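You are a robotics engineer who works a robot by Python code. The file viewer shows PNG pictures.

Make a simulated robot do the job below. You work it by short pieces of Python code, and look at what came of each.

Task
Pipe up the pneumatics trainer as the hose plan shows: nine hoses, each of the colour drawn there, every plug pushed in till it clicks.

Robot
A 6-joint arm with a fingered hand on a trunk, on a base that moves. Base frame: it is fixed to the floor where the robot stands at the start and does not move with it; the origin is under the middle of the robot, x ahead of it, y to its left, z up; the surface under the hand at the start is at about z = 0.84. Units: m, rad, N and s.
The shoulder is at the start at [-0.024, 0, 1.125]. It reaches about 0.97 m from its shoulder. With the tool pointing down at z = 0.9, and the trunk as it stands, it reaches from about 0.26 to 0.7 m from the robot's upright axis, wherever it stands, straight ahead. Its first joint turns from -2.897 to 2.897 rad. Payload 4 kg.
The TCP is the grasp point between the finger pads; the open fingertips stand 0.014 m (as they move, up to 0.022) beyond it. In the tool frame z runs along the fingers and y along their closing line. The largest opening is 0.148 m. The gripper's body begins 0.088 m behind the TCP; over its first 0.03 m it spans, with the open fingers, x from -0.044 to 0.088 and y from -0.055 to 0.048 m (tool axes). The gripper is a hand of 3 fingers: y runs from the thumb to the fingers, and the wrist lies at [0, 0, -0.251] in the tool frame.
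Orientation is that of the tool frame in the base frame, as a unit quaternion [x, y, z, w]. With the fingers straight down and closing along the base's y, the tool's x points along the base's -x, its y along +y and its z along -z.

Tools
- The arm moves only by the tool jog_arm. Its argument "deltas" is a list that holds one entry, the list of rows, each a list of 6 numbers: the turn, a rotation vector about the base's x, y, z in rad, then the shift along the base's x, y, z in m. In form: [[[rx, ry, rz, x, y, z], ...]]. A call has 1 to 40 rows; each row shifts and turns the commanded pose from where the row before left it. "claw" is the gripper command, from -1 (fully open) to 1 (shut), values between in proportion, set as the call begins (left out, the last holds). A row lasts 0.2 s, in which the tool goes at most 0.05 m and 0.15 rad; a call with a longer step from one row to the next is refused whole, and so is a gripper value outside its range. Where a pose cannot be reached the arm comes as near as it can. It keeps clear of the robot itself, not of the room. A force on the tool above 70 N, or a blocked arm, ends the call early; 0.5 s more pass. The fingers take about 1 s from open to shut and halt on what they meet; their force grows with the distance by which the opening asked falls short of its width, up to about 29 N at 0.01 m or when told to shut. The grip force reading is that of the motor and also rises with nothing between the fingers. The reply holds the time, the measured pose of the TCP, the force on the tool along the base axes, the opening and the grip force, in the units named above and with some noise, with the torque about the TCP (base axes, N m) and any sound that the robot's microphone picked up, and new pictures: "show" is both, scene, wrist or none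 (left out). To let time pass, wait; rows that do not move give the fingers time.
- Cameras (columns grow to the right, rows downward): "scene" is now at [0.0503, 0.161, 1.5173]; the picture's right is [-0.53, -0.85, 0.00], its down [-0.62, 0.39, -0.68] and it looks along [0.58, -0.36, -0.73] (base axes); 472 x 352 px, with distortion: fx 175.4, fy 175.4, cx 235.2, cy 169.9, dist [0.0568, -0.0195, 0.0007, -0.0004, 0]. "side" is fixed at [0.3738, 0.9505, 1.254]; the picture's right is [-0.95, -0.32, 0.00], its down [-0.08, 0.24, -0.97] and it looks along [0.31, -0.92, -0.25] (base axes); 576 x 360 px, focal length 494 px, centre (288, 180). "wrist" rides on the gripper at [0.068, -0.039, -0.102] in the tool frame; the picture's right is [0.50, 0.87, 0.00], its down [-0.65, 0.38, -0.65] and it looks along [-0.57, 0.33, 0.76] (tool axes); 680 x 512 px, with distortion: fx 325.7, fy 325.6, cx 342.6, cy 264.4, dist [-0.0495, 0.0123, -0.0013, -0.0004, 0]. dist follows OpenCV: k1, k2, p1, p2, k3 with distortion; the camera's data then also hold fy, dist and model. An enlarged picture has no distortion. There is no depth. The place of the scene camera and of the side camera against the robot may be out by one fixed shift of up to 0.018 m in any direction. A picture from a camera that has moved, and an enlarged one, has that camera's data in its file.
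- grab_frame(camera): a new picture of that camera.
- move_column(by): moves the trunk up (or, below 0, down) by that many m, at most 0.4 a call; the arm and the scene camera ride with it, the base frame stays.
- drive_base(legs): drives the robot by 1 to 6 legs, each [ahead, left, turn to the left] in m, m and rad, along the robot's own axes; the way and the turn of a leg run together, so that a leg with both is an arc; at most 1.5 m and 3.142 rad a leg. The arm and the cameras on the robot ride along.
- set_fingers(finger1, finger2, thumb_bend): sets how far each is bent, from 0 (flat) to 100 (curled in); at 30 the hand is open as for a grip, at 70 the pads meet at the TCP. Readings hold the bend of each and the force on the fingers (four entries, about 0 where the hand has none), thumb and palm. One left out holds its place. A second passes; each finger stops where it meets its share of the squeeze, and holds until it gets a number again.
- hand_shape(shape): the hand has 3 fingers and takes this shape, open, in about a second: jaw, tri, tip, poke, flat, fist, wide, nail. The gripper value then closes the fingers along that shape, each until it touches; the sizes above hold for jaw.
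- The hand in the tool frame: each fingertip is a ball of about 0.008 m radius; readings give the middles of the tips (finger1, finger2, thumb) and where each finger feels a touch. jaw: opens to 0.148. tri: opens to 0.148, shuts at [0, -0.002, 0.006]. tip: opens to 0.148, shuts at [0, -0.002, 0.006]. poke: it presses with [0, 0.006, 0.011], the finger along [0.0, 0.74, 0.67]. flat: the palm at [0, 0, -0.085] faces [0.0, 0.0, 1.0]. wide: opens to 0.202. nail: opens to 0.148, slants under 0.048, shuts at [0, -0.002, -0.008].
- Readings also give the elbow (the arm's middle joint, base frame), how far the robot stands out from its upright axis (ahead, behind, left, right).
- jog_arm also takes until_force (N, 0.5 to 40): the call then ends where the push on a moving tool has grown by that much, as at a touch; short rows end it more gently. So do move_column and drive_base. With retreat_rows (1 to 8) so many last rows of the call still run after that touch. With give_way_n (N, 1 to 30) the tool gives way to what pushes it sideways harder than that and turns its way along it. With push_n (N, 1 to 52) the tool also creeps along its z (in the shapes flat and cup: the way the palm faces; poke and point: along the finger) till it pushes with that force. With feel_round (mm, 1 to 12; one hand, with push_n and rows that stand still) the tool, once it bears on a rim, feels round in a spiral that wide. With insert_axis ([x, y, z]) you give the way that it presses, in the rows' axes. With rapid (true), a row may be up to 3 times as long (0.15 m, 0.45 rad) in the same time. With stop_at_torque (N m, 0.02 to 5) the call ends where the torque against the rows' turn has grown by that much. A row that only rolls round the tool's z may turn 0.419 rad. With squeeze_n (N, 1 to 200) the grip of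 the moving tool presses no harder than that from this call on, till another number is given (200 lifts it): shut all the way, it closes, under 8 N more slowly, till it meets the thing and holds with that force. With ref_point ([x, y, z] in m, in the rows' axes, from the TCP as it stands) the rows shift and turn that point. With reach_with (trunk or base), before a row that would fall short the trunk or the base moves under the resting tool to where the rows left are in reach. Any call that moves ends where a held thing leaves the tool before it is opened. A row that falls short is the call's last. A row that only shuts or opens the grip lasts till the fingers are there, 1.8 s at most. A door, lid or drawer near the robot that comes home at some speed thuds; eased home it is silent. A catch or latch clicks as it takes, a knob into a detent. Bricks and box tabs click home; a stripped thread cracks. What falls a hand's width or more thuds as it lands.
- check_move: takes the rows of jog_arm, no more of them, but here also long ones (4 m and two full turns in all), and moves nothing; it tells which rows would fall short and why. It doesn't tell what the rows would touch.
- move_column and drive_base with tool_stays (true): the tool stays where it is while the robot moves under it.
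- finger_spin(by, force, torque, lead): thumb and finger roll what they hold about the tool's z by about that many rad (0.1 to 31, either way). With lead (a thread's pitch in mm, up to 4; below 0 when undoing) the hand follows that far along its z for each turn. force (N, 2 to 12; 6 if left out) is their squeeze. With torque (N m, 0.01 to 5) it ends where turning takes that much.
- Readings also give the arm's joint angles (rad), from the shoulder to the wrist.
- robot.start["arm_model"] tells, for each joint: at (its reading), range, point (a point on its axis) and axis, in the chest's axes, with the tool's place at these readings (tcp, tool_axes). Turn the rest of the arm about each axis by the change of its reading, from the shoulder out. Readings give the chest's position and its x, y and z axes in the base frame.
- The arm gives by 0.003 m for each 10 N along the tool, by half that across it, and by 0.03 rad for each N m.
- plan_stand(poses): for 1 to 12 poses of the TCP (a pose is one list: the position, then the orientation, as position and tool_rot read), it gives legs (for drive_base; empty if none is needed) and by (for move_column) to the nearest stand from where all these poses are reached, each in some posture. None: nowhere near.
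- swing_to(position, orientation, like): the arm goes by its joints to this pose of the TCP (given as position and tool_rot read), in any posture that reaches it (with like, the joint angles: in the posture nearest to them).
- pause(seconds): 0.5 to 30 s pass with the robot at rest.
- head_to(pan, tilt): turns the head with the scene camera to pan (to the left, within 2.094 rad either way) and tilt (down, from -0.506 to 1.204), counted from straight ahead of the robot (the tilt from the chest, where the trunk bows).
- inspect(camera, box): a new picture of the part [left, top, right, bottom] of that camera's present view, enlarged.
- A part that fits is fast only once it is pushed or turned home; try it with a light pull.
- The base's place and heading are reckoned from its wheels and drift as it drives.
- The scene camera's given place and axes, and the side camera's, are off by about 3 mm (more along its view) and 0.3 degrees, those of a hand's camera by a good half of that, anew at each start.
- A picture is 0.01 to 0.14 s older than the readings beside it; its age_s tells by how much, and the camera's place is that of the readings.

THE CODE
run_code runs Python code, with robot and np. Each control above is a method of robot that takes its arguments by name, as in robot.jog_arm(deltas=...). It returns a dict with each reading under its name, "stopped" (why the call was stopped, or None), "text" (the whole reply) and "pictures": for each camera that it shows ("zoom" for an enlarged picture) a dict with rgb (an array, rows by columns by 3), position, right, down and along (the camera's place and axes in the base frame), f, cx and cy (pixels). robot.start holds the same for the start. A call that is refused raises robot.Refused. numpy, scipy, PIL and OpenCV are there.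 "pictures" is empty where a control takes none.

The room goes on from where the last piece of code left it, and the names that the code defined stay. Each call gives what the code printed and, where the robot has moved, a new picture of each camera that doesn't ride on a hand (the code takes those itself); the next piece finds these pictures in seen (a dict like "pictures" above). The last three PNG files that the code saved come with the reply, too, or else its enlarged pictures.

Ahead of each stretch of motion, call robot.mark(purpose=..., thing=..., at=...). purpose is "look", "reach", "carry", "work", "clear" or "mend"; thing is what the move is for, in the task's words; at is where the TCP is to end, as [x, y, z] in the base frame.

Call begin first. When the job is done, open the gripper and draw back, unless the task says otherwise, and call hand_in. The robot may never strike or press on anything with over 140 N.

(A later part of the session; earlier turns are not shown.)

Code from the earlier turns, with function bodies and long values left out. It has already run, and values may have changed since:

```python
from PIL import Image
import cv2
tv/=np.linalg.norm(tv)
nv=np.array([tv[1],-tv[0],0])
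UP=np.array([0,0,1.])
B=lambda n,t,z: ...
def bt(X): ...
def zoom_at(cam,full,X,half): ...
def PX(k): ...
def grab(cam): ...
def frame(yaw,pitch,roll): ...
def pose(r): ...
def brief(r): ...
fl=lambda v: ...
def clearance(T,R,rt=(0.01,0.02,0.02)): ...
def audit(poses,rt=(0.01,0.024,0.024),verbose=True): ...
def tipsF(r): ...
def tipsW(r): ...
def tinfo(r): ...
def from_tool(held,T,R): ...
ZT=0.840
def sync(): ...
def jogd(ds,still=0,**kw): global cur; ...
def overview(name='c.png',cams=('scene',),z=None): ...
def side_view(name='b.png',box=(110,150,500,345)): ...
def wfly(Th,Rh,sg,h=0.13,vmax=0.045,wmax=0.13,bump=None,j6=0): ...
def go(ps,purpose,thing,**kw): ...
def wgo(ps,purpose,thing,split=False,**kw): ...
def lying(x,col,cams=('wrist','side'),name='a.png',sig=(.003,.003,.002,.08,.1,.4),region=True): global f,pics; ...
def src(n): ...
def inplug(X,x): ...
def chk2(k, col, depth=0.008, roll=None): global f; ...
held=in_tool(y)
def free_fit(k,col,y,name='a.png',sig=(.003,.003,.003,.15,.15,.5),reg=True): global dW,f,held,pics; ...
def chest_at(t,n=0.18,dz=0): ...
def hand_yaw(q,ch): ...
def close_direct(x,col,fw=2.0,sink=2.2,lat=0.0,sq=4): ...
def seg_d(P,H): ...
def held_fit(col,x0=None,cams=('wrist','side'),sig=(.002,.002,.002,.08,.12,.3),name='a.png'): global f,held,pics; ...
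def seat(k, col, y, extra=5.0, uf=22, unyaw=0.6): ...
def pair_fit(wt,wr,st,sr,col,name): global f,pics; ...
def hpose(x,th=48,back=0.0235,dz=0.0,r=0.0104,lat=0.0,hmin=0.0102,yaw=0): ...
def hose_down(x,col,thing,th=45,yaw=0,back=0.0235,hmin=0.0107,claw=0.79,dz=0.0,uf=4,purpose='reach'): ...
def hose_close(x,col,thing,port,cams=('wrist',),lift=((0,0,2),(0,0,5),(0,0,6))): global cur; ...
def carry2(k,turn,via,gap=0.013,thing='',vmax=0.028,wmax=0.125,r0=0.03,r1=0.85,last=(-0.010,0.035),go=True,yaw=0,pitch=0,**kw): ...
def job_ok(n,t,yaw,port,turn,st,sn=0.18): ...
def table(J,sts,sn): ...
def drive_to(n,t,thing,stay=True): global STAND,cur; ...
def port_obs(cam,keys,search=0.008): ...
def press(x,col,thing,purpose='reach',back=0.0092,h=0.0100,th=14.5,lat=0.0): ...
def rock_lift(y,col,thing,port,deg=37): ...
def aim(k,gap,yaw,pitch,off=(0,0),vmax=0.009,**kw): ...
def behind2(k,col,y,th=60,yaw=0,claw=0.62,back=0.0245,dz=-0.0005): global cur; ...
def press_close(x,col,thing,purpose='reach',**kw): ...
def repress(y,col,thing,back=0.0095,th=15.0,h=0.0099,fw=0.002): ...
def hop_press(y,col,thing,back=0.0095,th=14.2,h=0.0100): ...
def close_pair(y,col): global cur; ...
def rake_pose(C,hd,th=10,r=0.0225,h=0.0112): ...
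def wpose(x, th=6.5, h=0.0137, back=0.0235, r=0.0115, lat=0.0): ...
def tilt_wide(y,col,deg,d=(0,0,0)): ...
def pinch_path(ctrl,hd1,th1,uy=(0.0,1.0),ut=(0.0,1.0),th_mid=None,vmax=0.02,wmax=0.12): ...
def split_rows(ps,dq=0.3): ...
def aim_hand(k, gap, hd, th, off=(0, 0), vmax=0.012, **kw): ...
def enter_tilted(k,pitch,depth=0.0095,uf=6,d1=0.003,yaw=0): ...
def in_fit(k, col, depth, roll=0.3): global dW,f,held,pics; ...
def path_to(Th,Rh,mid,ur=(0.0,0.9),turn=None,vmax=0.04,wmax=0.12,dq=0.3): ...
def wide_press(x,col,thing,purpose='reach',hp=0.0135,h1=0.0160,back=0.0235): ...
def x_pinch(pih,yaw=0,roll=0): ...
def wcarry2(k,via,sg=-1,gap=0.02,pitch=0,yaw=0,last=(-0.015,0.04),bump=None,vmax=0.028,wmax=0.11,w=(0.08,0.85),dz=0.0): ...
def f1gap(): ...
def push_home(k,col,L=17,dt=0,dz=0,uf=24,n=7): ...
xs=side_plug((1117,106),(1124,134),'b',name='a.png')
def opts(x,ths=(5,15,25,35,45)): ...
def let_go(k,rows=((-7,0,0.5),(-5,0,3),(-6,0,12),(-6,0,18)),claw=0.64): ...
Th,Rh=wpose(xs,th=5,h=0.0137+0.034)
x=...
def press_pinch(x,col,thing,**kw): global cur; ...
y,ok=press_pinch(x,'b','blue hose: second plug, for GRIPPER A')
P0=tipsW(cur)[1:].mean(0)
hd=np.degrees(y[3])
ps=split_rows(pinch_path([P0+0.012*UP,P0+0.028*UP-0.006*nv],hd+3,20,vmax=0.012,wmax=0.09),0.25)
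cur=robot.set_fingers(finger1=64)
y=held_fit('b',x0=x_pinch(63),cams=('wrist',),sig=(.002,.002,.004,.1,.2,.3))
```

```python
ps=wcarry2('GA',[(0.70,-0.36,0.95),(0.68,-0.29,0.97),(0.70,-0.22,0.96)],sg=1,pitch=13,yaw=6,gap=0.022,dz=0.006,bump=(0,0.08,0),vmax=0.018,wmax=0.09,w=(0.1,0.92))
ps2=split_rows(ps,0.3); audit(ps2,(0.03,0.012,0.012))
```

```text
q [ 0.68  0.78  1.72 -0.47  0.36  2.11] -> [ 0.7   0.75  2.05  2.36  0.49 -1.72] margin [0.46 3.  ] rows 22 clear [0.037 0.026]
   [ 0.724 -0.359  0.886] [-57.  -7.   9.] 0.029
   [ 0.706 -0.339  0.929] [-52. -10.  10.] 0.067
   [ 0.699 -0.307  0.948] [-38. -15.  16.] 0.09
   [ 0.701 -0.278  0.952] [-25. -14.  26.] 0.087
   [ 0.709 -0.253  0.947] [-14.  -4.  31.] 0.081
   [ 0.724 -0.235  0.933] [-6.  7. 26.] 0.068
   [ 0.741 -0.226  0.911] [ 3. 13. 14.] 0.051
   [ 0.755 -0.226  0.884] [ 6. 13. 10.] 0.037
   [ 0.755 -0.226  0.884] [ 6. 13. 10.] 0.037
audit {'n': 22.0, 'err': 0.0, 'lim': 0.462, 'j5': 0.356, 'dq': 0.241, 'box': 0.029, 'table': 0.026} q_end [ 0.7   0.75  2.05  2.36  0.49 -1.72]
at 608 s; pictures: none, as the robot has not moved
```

```python
ok=go(ps2,'carry','blue hose: second plug to GRIPPER A'); print(ok,tipsF(cur).round(1).tolist()); tinfo(cur)
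if ok: y=free_fit('GA','b',from_tool(held,*pose(cur))); print(f1gap())
```

```text
t 613.1 stopped None TCP [ 0.7319 -0.2291  0.886 ] F [-1.1  1.   0.4] q [ 0.71  0.75  2.05  2.35  0.5  -1.72]
  bend [56.0, 68.0, 70.0] ff [1.0, 0.1, 0.0, 0.1, 0.1, 0.0] gf 0.7 tips [[0.0269, 0.0186, 0.0083], [-0.0097, 0.006, 0.0071], [-0.0001, -0.011, 0.0063]]
  >> touch: [[0.026, 0.0185, 0.0174], -, -]
  >> joints allow a turn about the tool's z of: [4.712, -1.222]
  miss mm [ 0.3 -1.   0.5] mrad [ 1.1 -4.7  0.9]
True [[32.6, -2.7, 8.3], [-5.4, -10.0, 7.1], [-5.6, 9.5, 6.3]]
  touch f1 [31.8 -3.  17.4] h 53.7
  wrist reg [ 0.7 -0.7 -1.1] [('GA', np.float64(11.07), 72)]
   side reg [-0. -0. -0.] 3
plug [ 0.7553 -0.2297  0.8847] [-3.6 12.7 10.3] [84, 62] 0.28
tip vs port [-22.   -9.    6.3]
tips [[10.7, 1.9, 13.4], [-21.7, -11.1, -3.5], [-25.9, 7.9, -1.9]]
[np.float64(30.1), np.float64(30.3)]
at 613 s; pictures: scene, side, a.png
```

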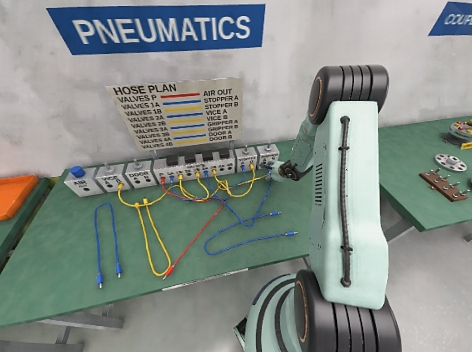

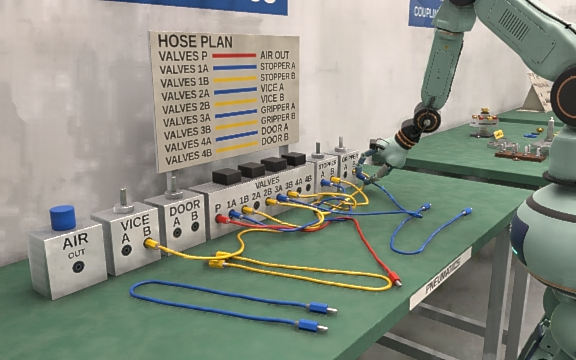

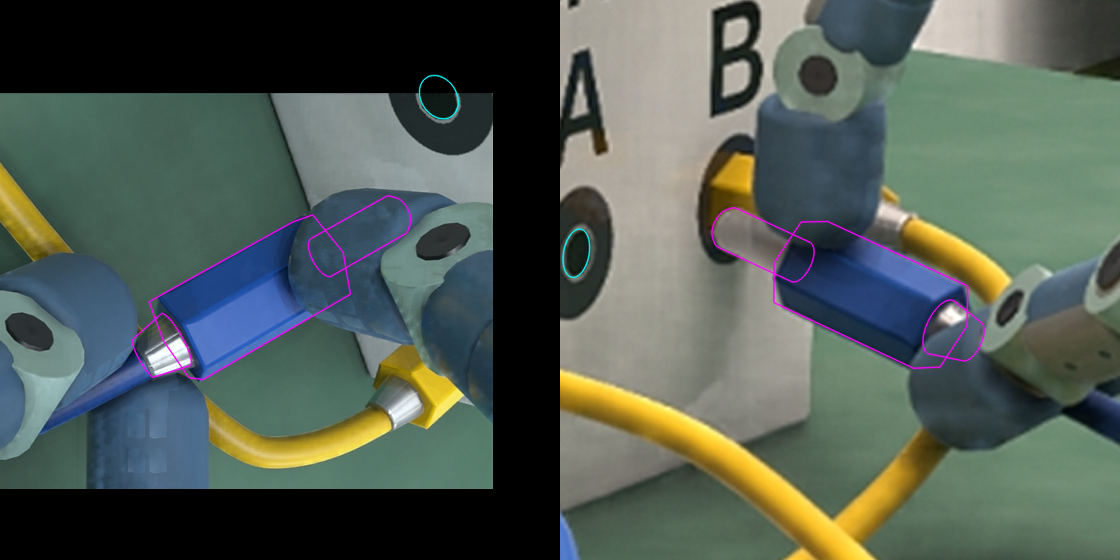

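```python
robot.mark(purpose='carry',thing='blue hose: second plug to GRIPPER A',at=fl(PX('GA')-0.055*nv))
aim('GA',0.006,-2,10.5,off=(0,-0.001),box=-0.01); tinfo(cur)
y=free_fit('GA','b',from_tool(held,*pose(cur)),sig=(.002,.002,.002,.08,.08,.3)); print(f1gap())
```

```text
audit {'n': 4.0, 'err': 0.0, 'lim': 0.529, 'j5': 0.453, 'dq': 0.079, 'box': 0.029, 'table': 0.018} q_end [ 0.69  0.78  1.97  2.16  0.45 -1.52]
t 614.2 stopped None TCP [ 0.746  -0.222   0.8798] F [-2.1 -1.2  2.2] q [ 0.7   0.78  1.97  2.16  0.45 -1.53]
  bend [57.0, 67.0, 70.0] ff [0.1, 0.0, 0.0, 0.0, 0.0, 0.0] gf 0.1 tips [[0.0259, 0.0171, 0.0074], [-0.0097, 0.006, 0.0071], [-0.0001, -0.011, 0.0063]]
  >> joints allow a turn about the tool's z of: [4.538, -1.396]
  miss mm [-1.4 -0.5 -1.3] mrad [-2.8 -1.2  0.9]
  wrist reg [-0.3 -0.8 -0.1] [('GA', np.float64(10.98), 42)]
   side reg [-0. -0. -0.] 2
plug [ 0.7707 -0.2249  0.8765] [-5.9  8.8 63.4] [77, 68] 0.31
tip vs port [-6.3 -5.4 -3.8]
tips [[7.1, 5.4, 16.5], [-21.8, -9.4, -1.9], [-27.4, 9.2, 0.2]]
[np.float64(15.9), np.float64(16.1)]
at 614 s; pictures: scene, side, a.png
```

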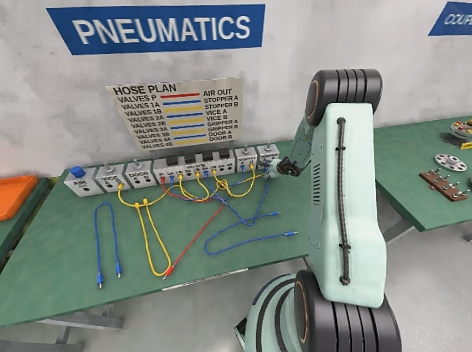

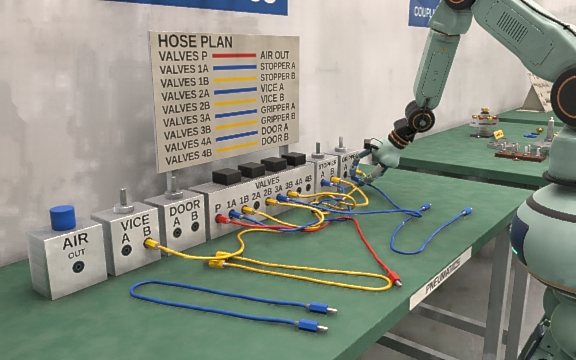

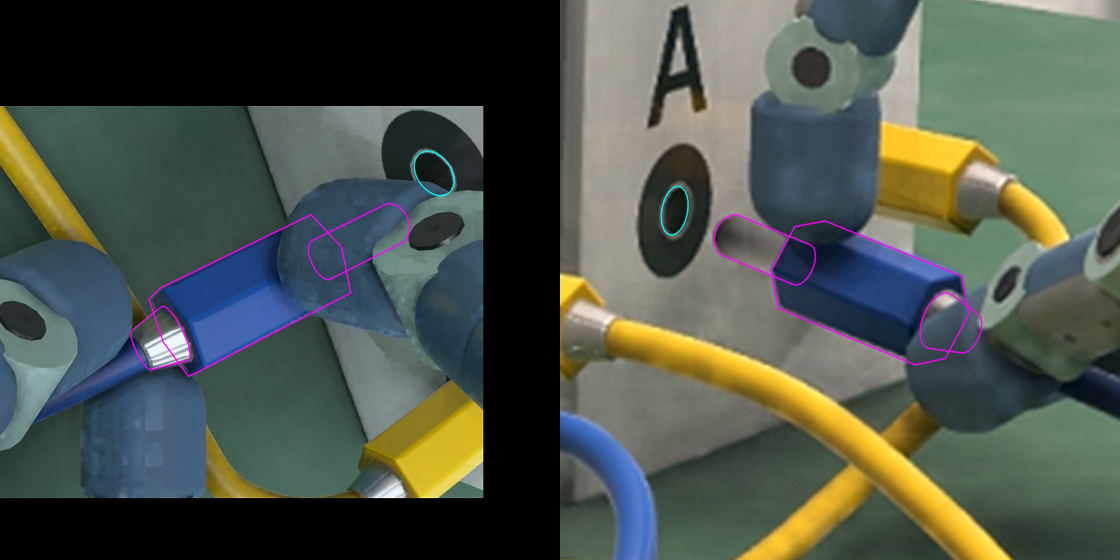

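```python
jogd([(0.3,2.5,1.6),(0.5,2.6,1.7)]); 
y=free_fit('GA','b',from_tool(held,*pose(cur)),sig=(.002,.002,.002,.08,.08,.3)); print(f1gap(),tipsF(cur).round(1).tolist())
```

```text
t 615.1 stopped None TCP [ 0.7473 -0.2162  0.8848] F [-0.6 -1.9  0.7] q [ 0.68  0.77  1.98  2.17  0.45 -1.53]
  bend [57.0, 67.0, 70.0] ff [0.0, 0.0, 0.1, 0.0, 0.0, 0.0] gf 0.5 tips [[0.0259, 0.0171, 0.0074], [-0.0097, 0.006, 0.0071], [-0.0001, -0.011, 0.0063]]
  >> joints allow a turn about the tool's z of: [4.538, -1.396]
  moved [-0.3  4.6  3.8]
  wrist reg [0. 0. 0.] []
   side reg [-0. -0. -0.] 2
plug [ 0.7719 -0.2189  0.8805] [ -4.2   8.4 131.7] [78, 88] 0.34
tip vs port [-4.9  1.3 -0. ]
tips [[5.9, 4.6, 16.6], [-23.2, -9.5, -2.0], [-28.3, 9.2, 0.1]]
[np.float64(15.9), np.float64(16.1)] [[31.0, -1.9, 7.4], [-5.4, -10.0, 7.1], [-5.6, 9.5, 6.3]]
at 615 s; pictures: scene, side, a.png
```

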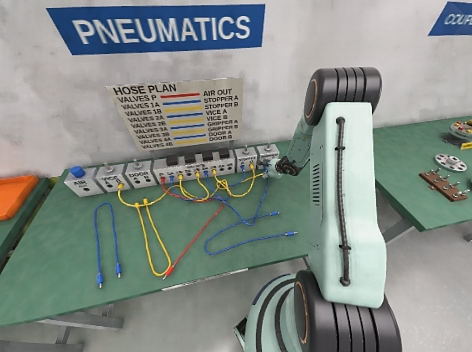

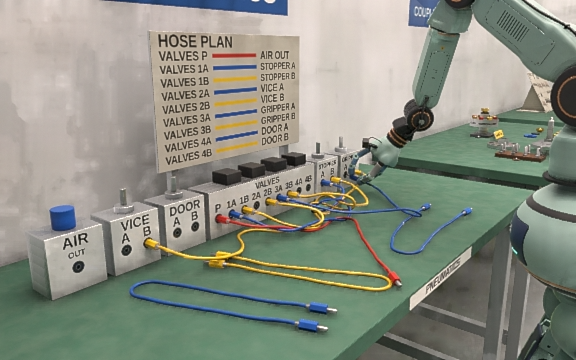

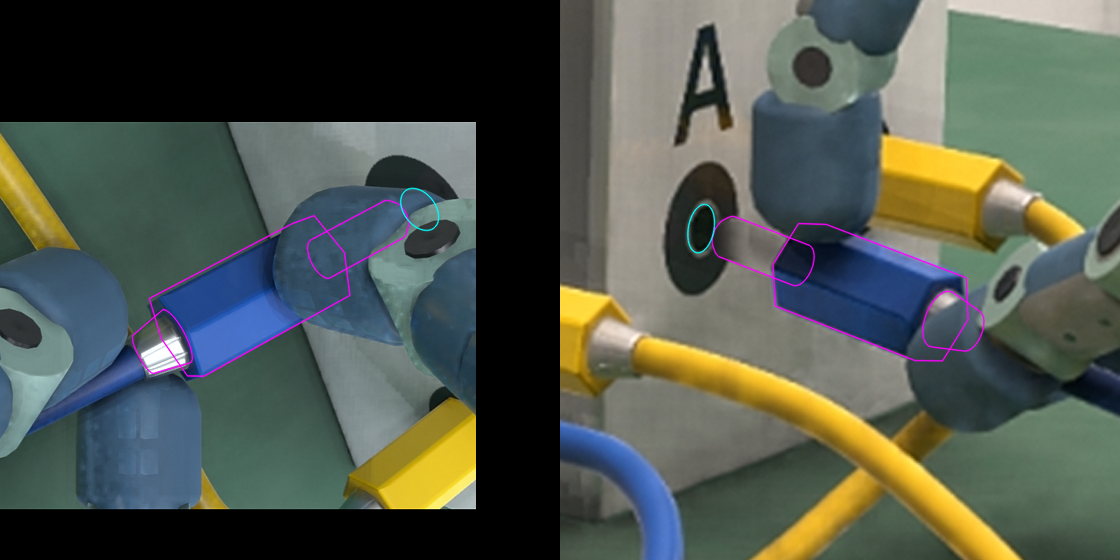

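```python
dW=(0.0*nv-0.75*tv-0.4*UP)*1e-3
y=free_fit('GA','b',y,sig=(.001,.001,.001,.04,.04,.2),reg=False,name='b.png')
e=bt(y[:3]+dW+0.03*frame(*y[3:])[:,0]-PX('GA'))*1e3
if abs(e[1])<2 and abs(e[2])<2:
    enter_tilted('GA',np.degrees(y[4]),depth=0.0085,uf=6,d1=0.003,yaw=np.degrees(y[3]))
    y=in_fit('GA','b',0.007,roll=y[5]%1.047); print(f1gap())
```

```text
side reg [-0. -0. -0.] 2
plug [ 0.7721 -0.2196  0.8802] [ -3.5   9.1 132.1] [78, 86] 0.34
tip vs port [-4.8  1.1  0.1]
tips [[6.0, 4.4, 16.4], [-23.5, -9.3, -1.8], [-28.4, 9.5, 0.3]]
audit {'n': 8.0, 'err': 0.0, 'lim': 0.589, 'j5': 0.425, 'dq': 0.024, 'box': 0.015, 'table': 0.024} q_end [ 0.69  0.76  1.94  2.08  0.42 -1.43]
side [ 0.      3.3308 -8.7181]
t 617.1 stopped None TCP [ 0.7602 -0.2215  0.8925] F [-4.7 -0.2  0.2] q [ 0.69  0.76  1.94  2.08  0.42 -1.43]
  bend [58.0, 67.0, 69.0] ff [0.0, 0.1, 0.1, 0.1, 0.0, 0.0] gf 0.1 tips [[0.0254, 0.0161, 0.0077], [-0.0108, 0.0058, 0.0062], [-0.0001, -0.011, 0.0063]]
  >> joints allow a turn about the tool's z of: [4.363, -1.571]
  miss mm [ 0.2  0.2 -0.7] mrad [-0.3  2.2 -3.9]
[[30.0, -1.2, 7.7], [-6.5, -10.4, 6.2], [-5.6, 9.5, 6.3]]
   side reg [-0. -0. -0.] 2
plug [ 0.7818 -0.2213  0.8842] [-2.4  1.1 17.3] [52, 90] 0.35
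depth 5.4 tips in plug [[5.6, 3.7, 20.5], [-21.6, -10.7, -1.2], [-25.1, 8.9, 0.1]] tilt [-2.4  1.1]
[np.float64(4.1), np.float64(4.3)]
at 617 s; pictures: scene, side, b.png, a.png
```

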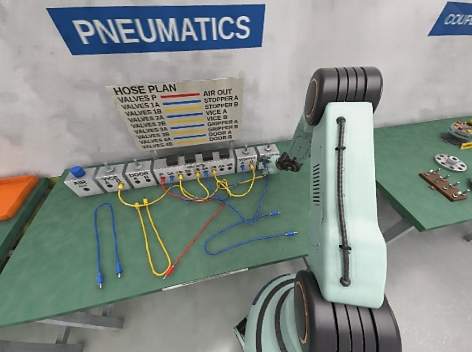

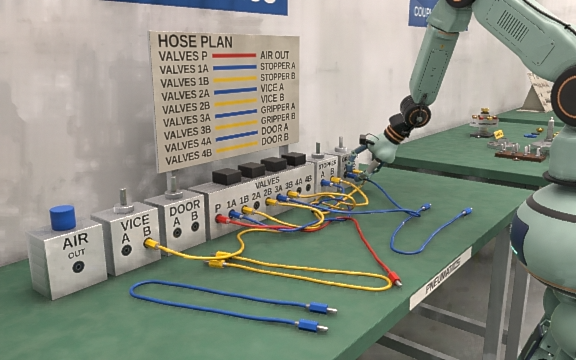

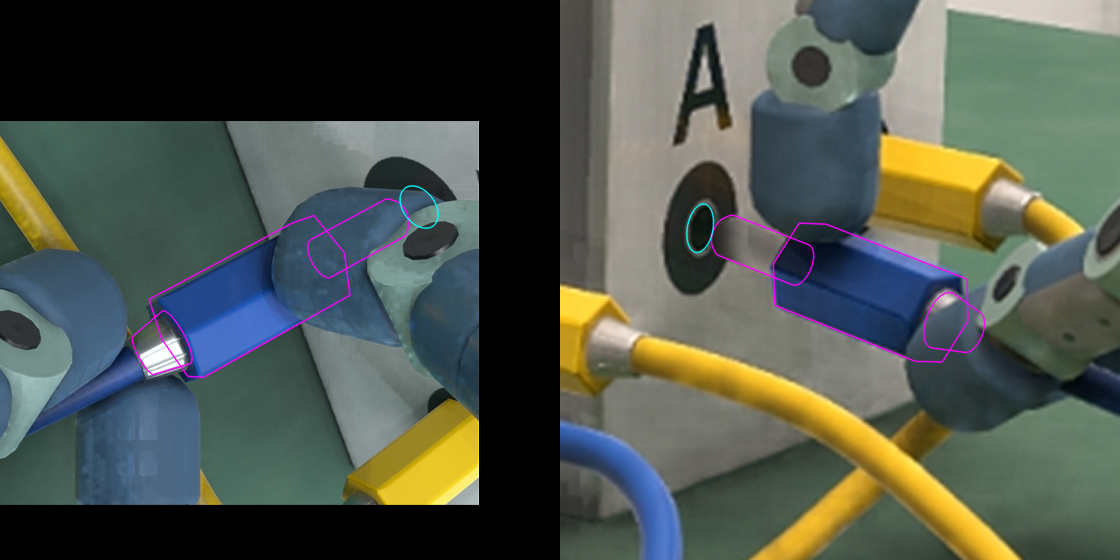

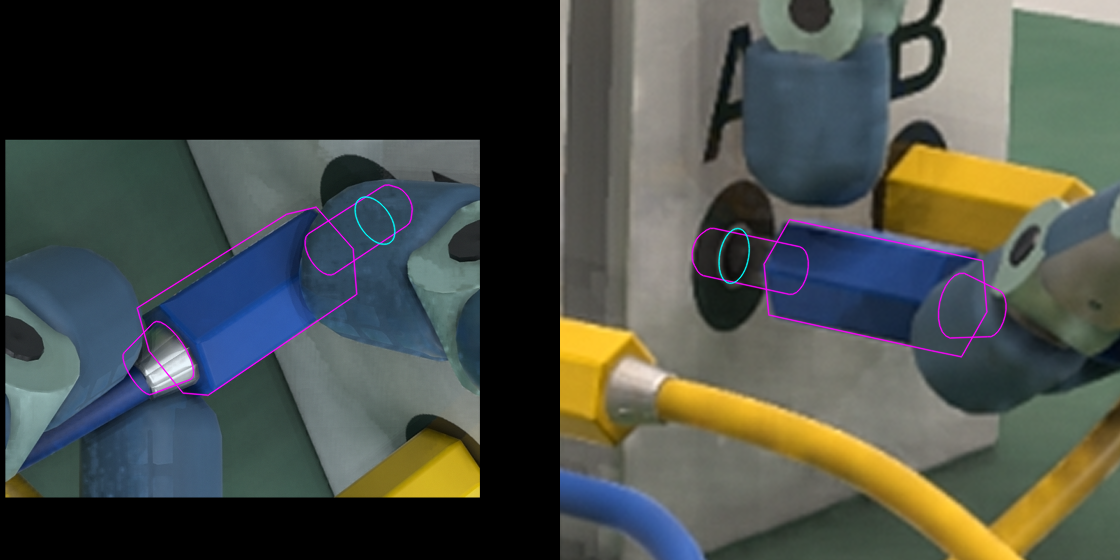

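```python
def lean_in(k,col,y,hd=0,th=49,adv=0.003,dt=0.0,dz=0.0):
    global cur
    robot.mark(purpose='work',thing='push the plug into '+k,at=fl(pose(cur)[0]+adv*nv))
    cur=robot.set_fingers(finger1=65); sync(); P0=tipsW(cur)[1:].mean(0)
    ps=split_rows(pinch_path([P0+adv*nv+dz*UP+dt*tv],hd,th,wmax=0.06),0.2); audit(ps,(0.02,0.012,0.012))
    go(ps,'work','push the plug into '+k,until_force=8); tinfo(cur)
    y=in_fit(k,col,0.008,roll=y[5]%1.047); print(f1gap(),tipsF(cur).round(1).tolist()); return y
y=lean_in('GA','b',y,hd=5,th=49,adv=0.004,dz=0.001)
```

```text
audit {'n': 6.0, 'err': 0.0, 'lim': 0.271, 'j5': 0.431, 'dq': 0.159, 'box': 0.014, 'table': 0.036} q_end [ 0.67  0.79  2.05  2.59  0.66 -1.88]
t 620.5 stopped None TCP [ 0.7613 -0.222   0.8927] F [-4.4  0.  -0.6] q [ 0.67  0.8   2.05  2.59  0.66 -1.88]
  bend [67.0, 67.0, 69.0] ff [0.0, 0.1, 0.1, 0.0, 0.0, 0.1] gf 0.2 tips [[0.0117, 0.0069, 0.0057], [-0.0107, 0.0054, 0.0075], [-0.0001, -0.011, 0.0063]]
  >> joints allow a turn about the tool's z of: [4.887, -1.047]
  miss mm [-0.6 -1.2 -3. ] mrad [ 0.1  0.4 -0.9]
   side reg [-0. -0. -0.] 2
plug [ 0.7854 -0.2217  0.8858] [-1.3 -1.6  3.6] [80, 58] 0.38
depth 8.9 tips in plug [[-10.2, 1.1, 14.5], [-20.9, -10.0, -1.9], [-23.3, 9.4, -0.3]] tilt [-1.3 -1.6]
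[np.float64(18.5), np.float64(19.4)] [[13.6, -0.1, 5.7], [-6.6, -10.0, 7.5], [-5.6, 9.5, 6.3]]
at 620 s; pictures: scene, side, a.png
```

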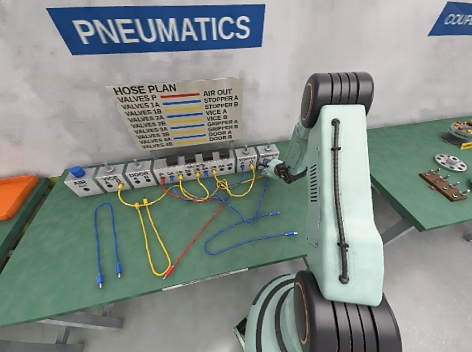

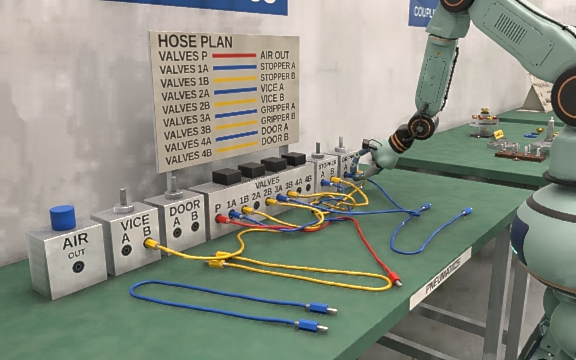

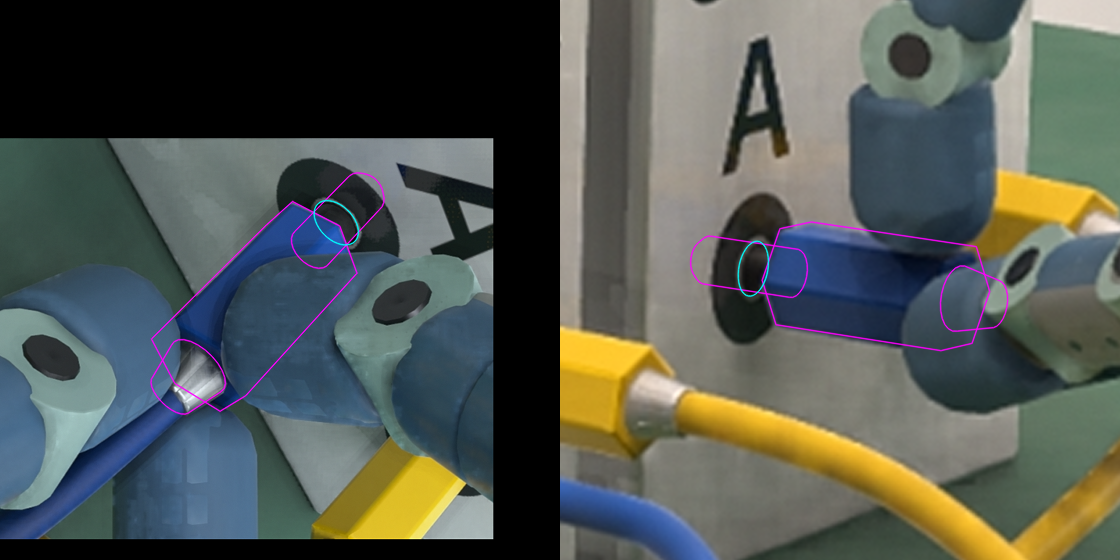

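```python
y=push_home('GA','b',L=19,dz=1.0,uf=21,n=8)
```

```text
t 622.6 stopped None TCP [ 0.7726 -0.2216  0.8938] F [-19.9  -2.8   0. ] q [ 0.66  0.81  2.    2.58  0.62 -1.84]
  bend [67.0, 67.0, 69.0] ff [0.0, 8.4, 0.1, 0.1, 7.1, 0.1] gf 7.4 tips [[0.0117, 0.0069, 0.0057], [-0.0117, 0.0036, 0.0071], [0.0001, -0.0106, 0.0058]]
  >> touch: [-, [-0.0068, 0.0052, 0.0108], [0.0014, -0.0071, 0.0106]]
  >> joints allow a turn about the tool's z of: [4.712, -1.047]
  >> heard: snap
  touch f2 [-3.3 -7.9 10.8] h 44.2
  touch th [-2.3  6.8 10.6] h 45.0
  moved [10.7 -0.7 -1.4]
[[13.6, -0.1, 5.7], [-8.3, -9.0, 7.1], [-5.2, 9.2, 5.8]] [np.float64(7.7), np.float64(8.5)] SNAP
depth wrist 14.8 side 16.5 tips in plug [[-5.3, 0.7, 13.4], [-18.1, -9.1, -4.0], [-18.4, 9.1, -0.7]] tilt [0.6 3.1]
at 623 s; pictures: scene, side, a.png
```

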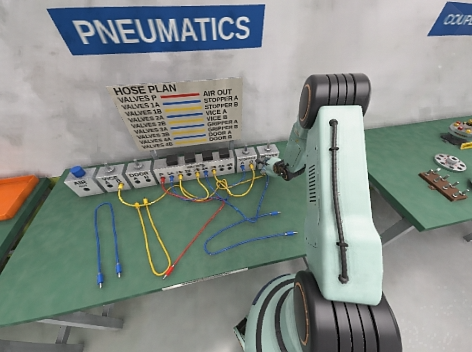

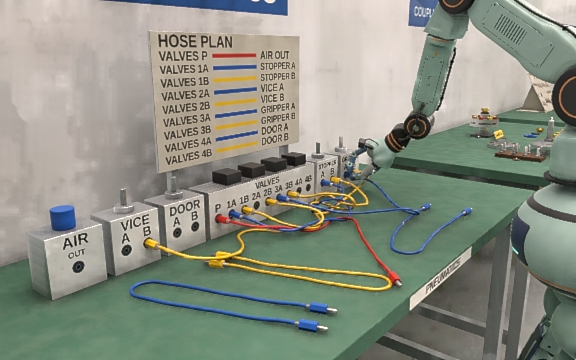

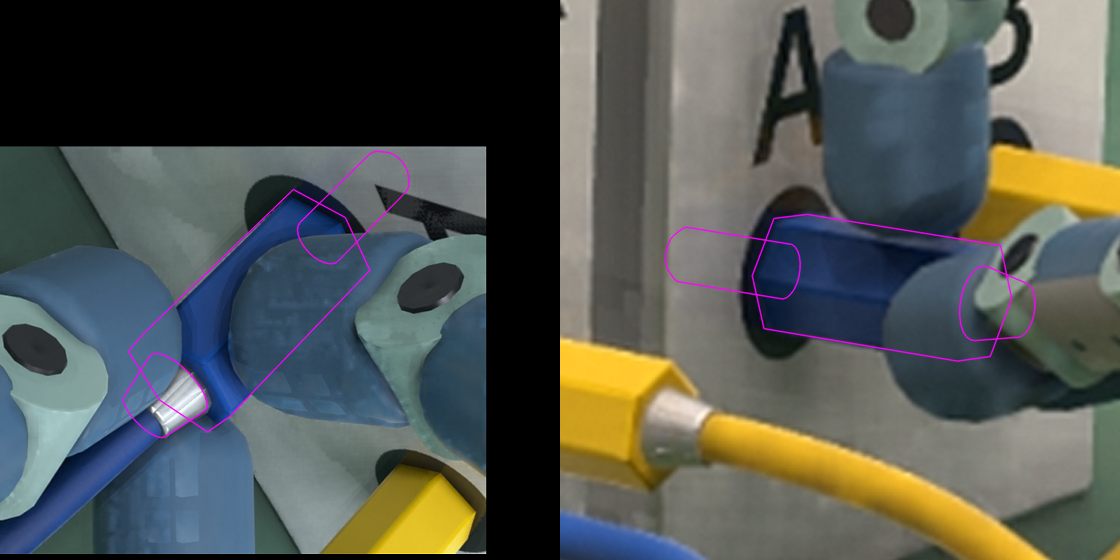

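```python
side_view('b.png'); overview('c.png'); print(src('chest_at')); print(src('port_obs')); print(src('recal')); print(cur['robot x, y, heading'], bt(np.r_[cur['robot x, y, heading'][:2],0]), nv,tv); print(cur['text'])
```

```text
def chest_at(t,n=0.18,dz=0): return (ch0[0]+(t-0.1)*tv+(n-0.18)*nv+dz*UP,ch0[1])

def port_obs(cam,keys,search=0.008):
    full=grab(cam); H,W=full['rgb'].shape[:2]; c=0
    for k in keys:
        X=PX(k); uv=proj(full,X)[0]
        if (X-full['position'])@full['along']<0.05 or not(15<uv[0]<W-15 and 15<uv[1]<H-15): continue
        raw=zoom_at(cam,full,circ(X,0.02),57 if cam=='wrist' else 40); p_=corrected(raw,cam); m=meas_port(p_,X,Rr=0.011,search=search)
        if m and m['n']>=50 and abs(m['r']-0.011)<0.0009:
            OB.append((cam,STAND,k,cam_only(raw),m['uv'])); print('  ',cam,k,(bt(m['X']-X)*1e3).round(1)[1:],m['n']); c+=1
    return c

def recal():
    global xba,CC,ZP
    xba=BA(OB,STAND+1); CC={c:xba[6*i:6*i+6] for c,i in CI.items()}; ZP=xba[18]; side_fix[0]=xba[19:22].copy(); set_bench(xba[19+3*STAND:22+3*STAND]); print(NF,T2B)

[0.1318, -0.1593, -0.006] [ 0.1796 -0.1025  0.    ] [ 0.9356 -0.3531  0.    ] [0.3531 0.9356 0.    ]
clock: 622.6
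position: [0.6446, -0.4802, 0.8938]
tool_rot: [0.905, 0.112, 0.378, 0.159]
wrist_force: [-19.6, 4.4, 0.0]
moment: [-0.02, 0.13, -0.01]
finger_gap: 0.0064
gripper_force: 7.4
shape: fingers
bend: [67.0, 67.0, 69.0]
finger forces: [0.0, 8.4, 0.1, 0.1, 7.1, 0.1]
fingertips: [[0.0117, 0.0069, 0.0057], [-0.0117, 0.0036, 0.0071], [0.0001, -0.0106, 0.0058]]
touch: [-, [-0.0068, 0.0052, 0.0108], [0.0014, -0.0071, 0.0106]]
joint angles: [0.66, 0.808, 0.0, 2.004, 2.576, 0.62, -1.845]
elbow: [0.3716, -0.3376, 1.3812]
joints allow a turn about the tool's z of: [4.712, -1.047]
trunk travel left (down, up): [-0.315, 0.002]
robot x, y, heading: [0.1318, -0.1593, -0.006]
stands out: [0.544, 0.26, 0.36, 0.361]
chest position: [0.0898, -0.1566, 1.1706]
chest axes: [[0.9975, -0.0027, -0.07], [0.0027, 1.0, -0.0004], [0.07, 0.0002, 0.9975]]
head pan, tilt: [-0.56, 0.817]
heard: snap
at 623 s; pictures: b.png, c.png
```

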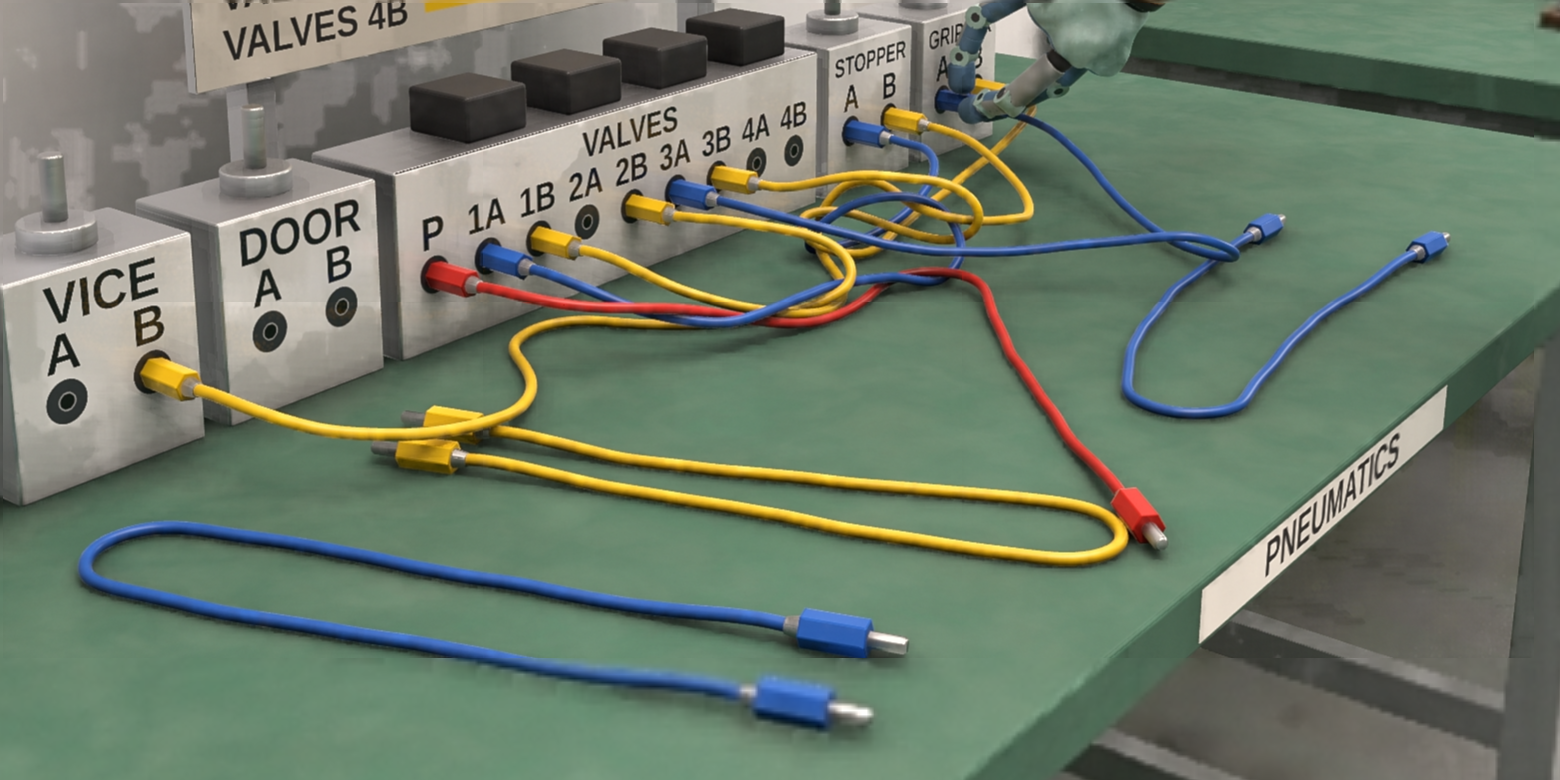

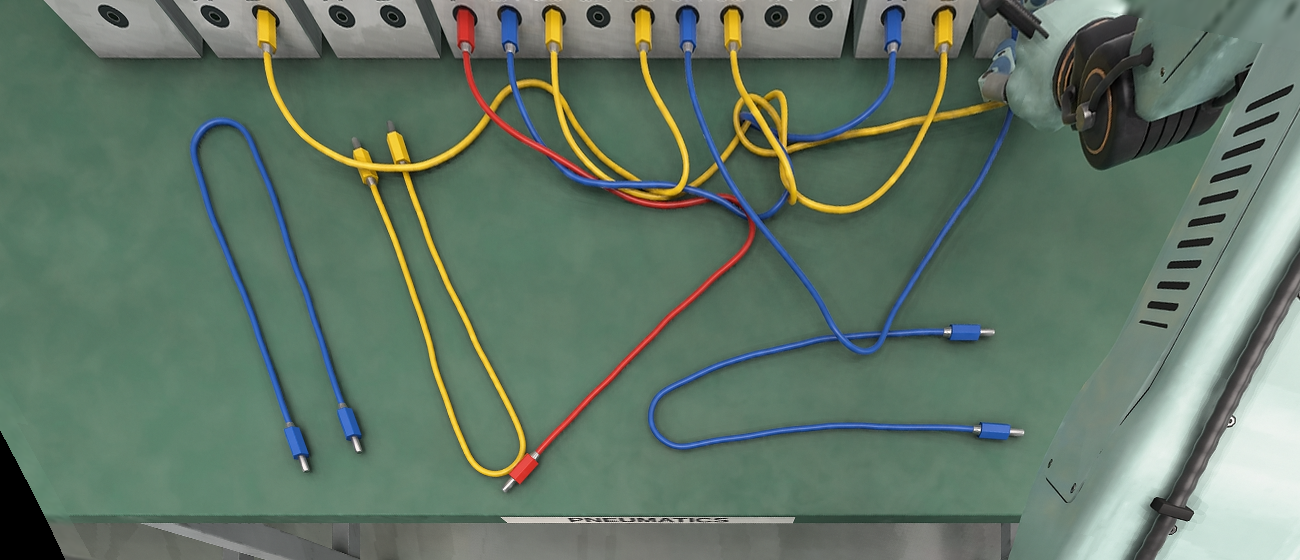

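```python
Sc=grab('scene'); Dc=grab('side')
im=[]
for C in (B(0.68,0.21,ZT+0.015),B(0.66,0.07,ZT+0.015)):
    im.append(zoom_at('scene',Sc,C,26)['rgb'])
im2=[zoom_at('side',Dc,C,36)['rgb'] for C in (B(0.68,0.21,ZT+0.015),B(0.66,0.07,ZT+0.015))]
r_=lambda a:cv2.resize(a,(780,int(780*a.shape[0]/a.shape[1])),interpolation=cv2.INTER_CUBIC)
Image.fromarray(np.hstack([r_(a) for a in im])).save('a.png'); Image.fromarray(np.hstack([r_(a) for a in im2])).save('b.png')
C=B(0.70,0.40,ZT+0.01); a,b=r_(zoom_at('scene',Sc,C,22)['rgb']),r_(zoom_at('side',Dc,C,36)['rgb']); h=min(len(a),len(b)); Image.fromarray(np.hstack([a[:h],b[:h]])).save('c.png')
```

```text
at 623 s; pictures: a.png, b.png, c.png
```

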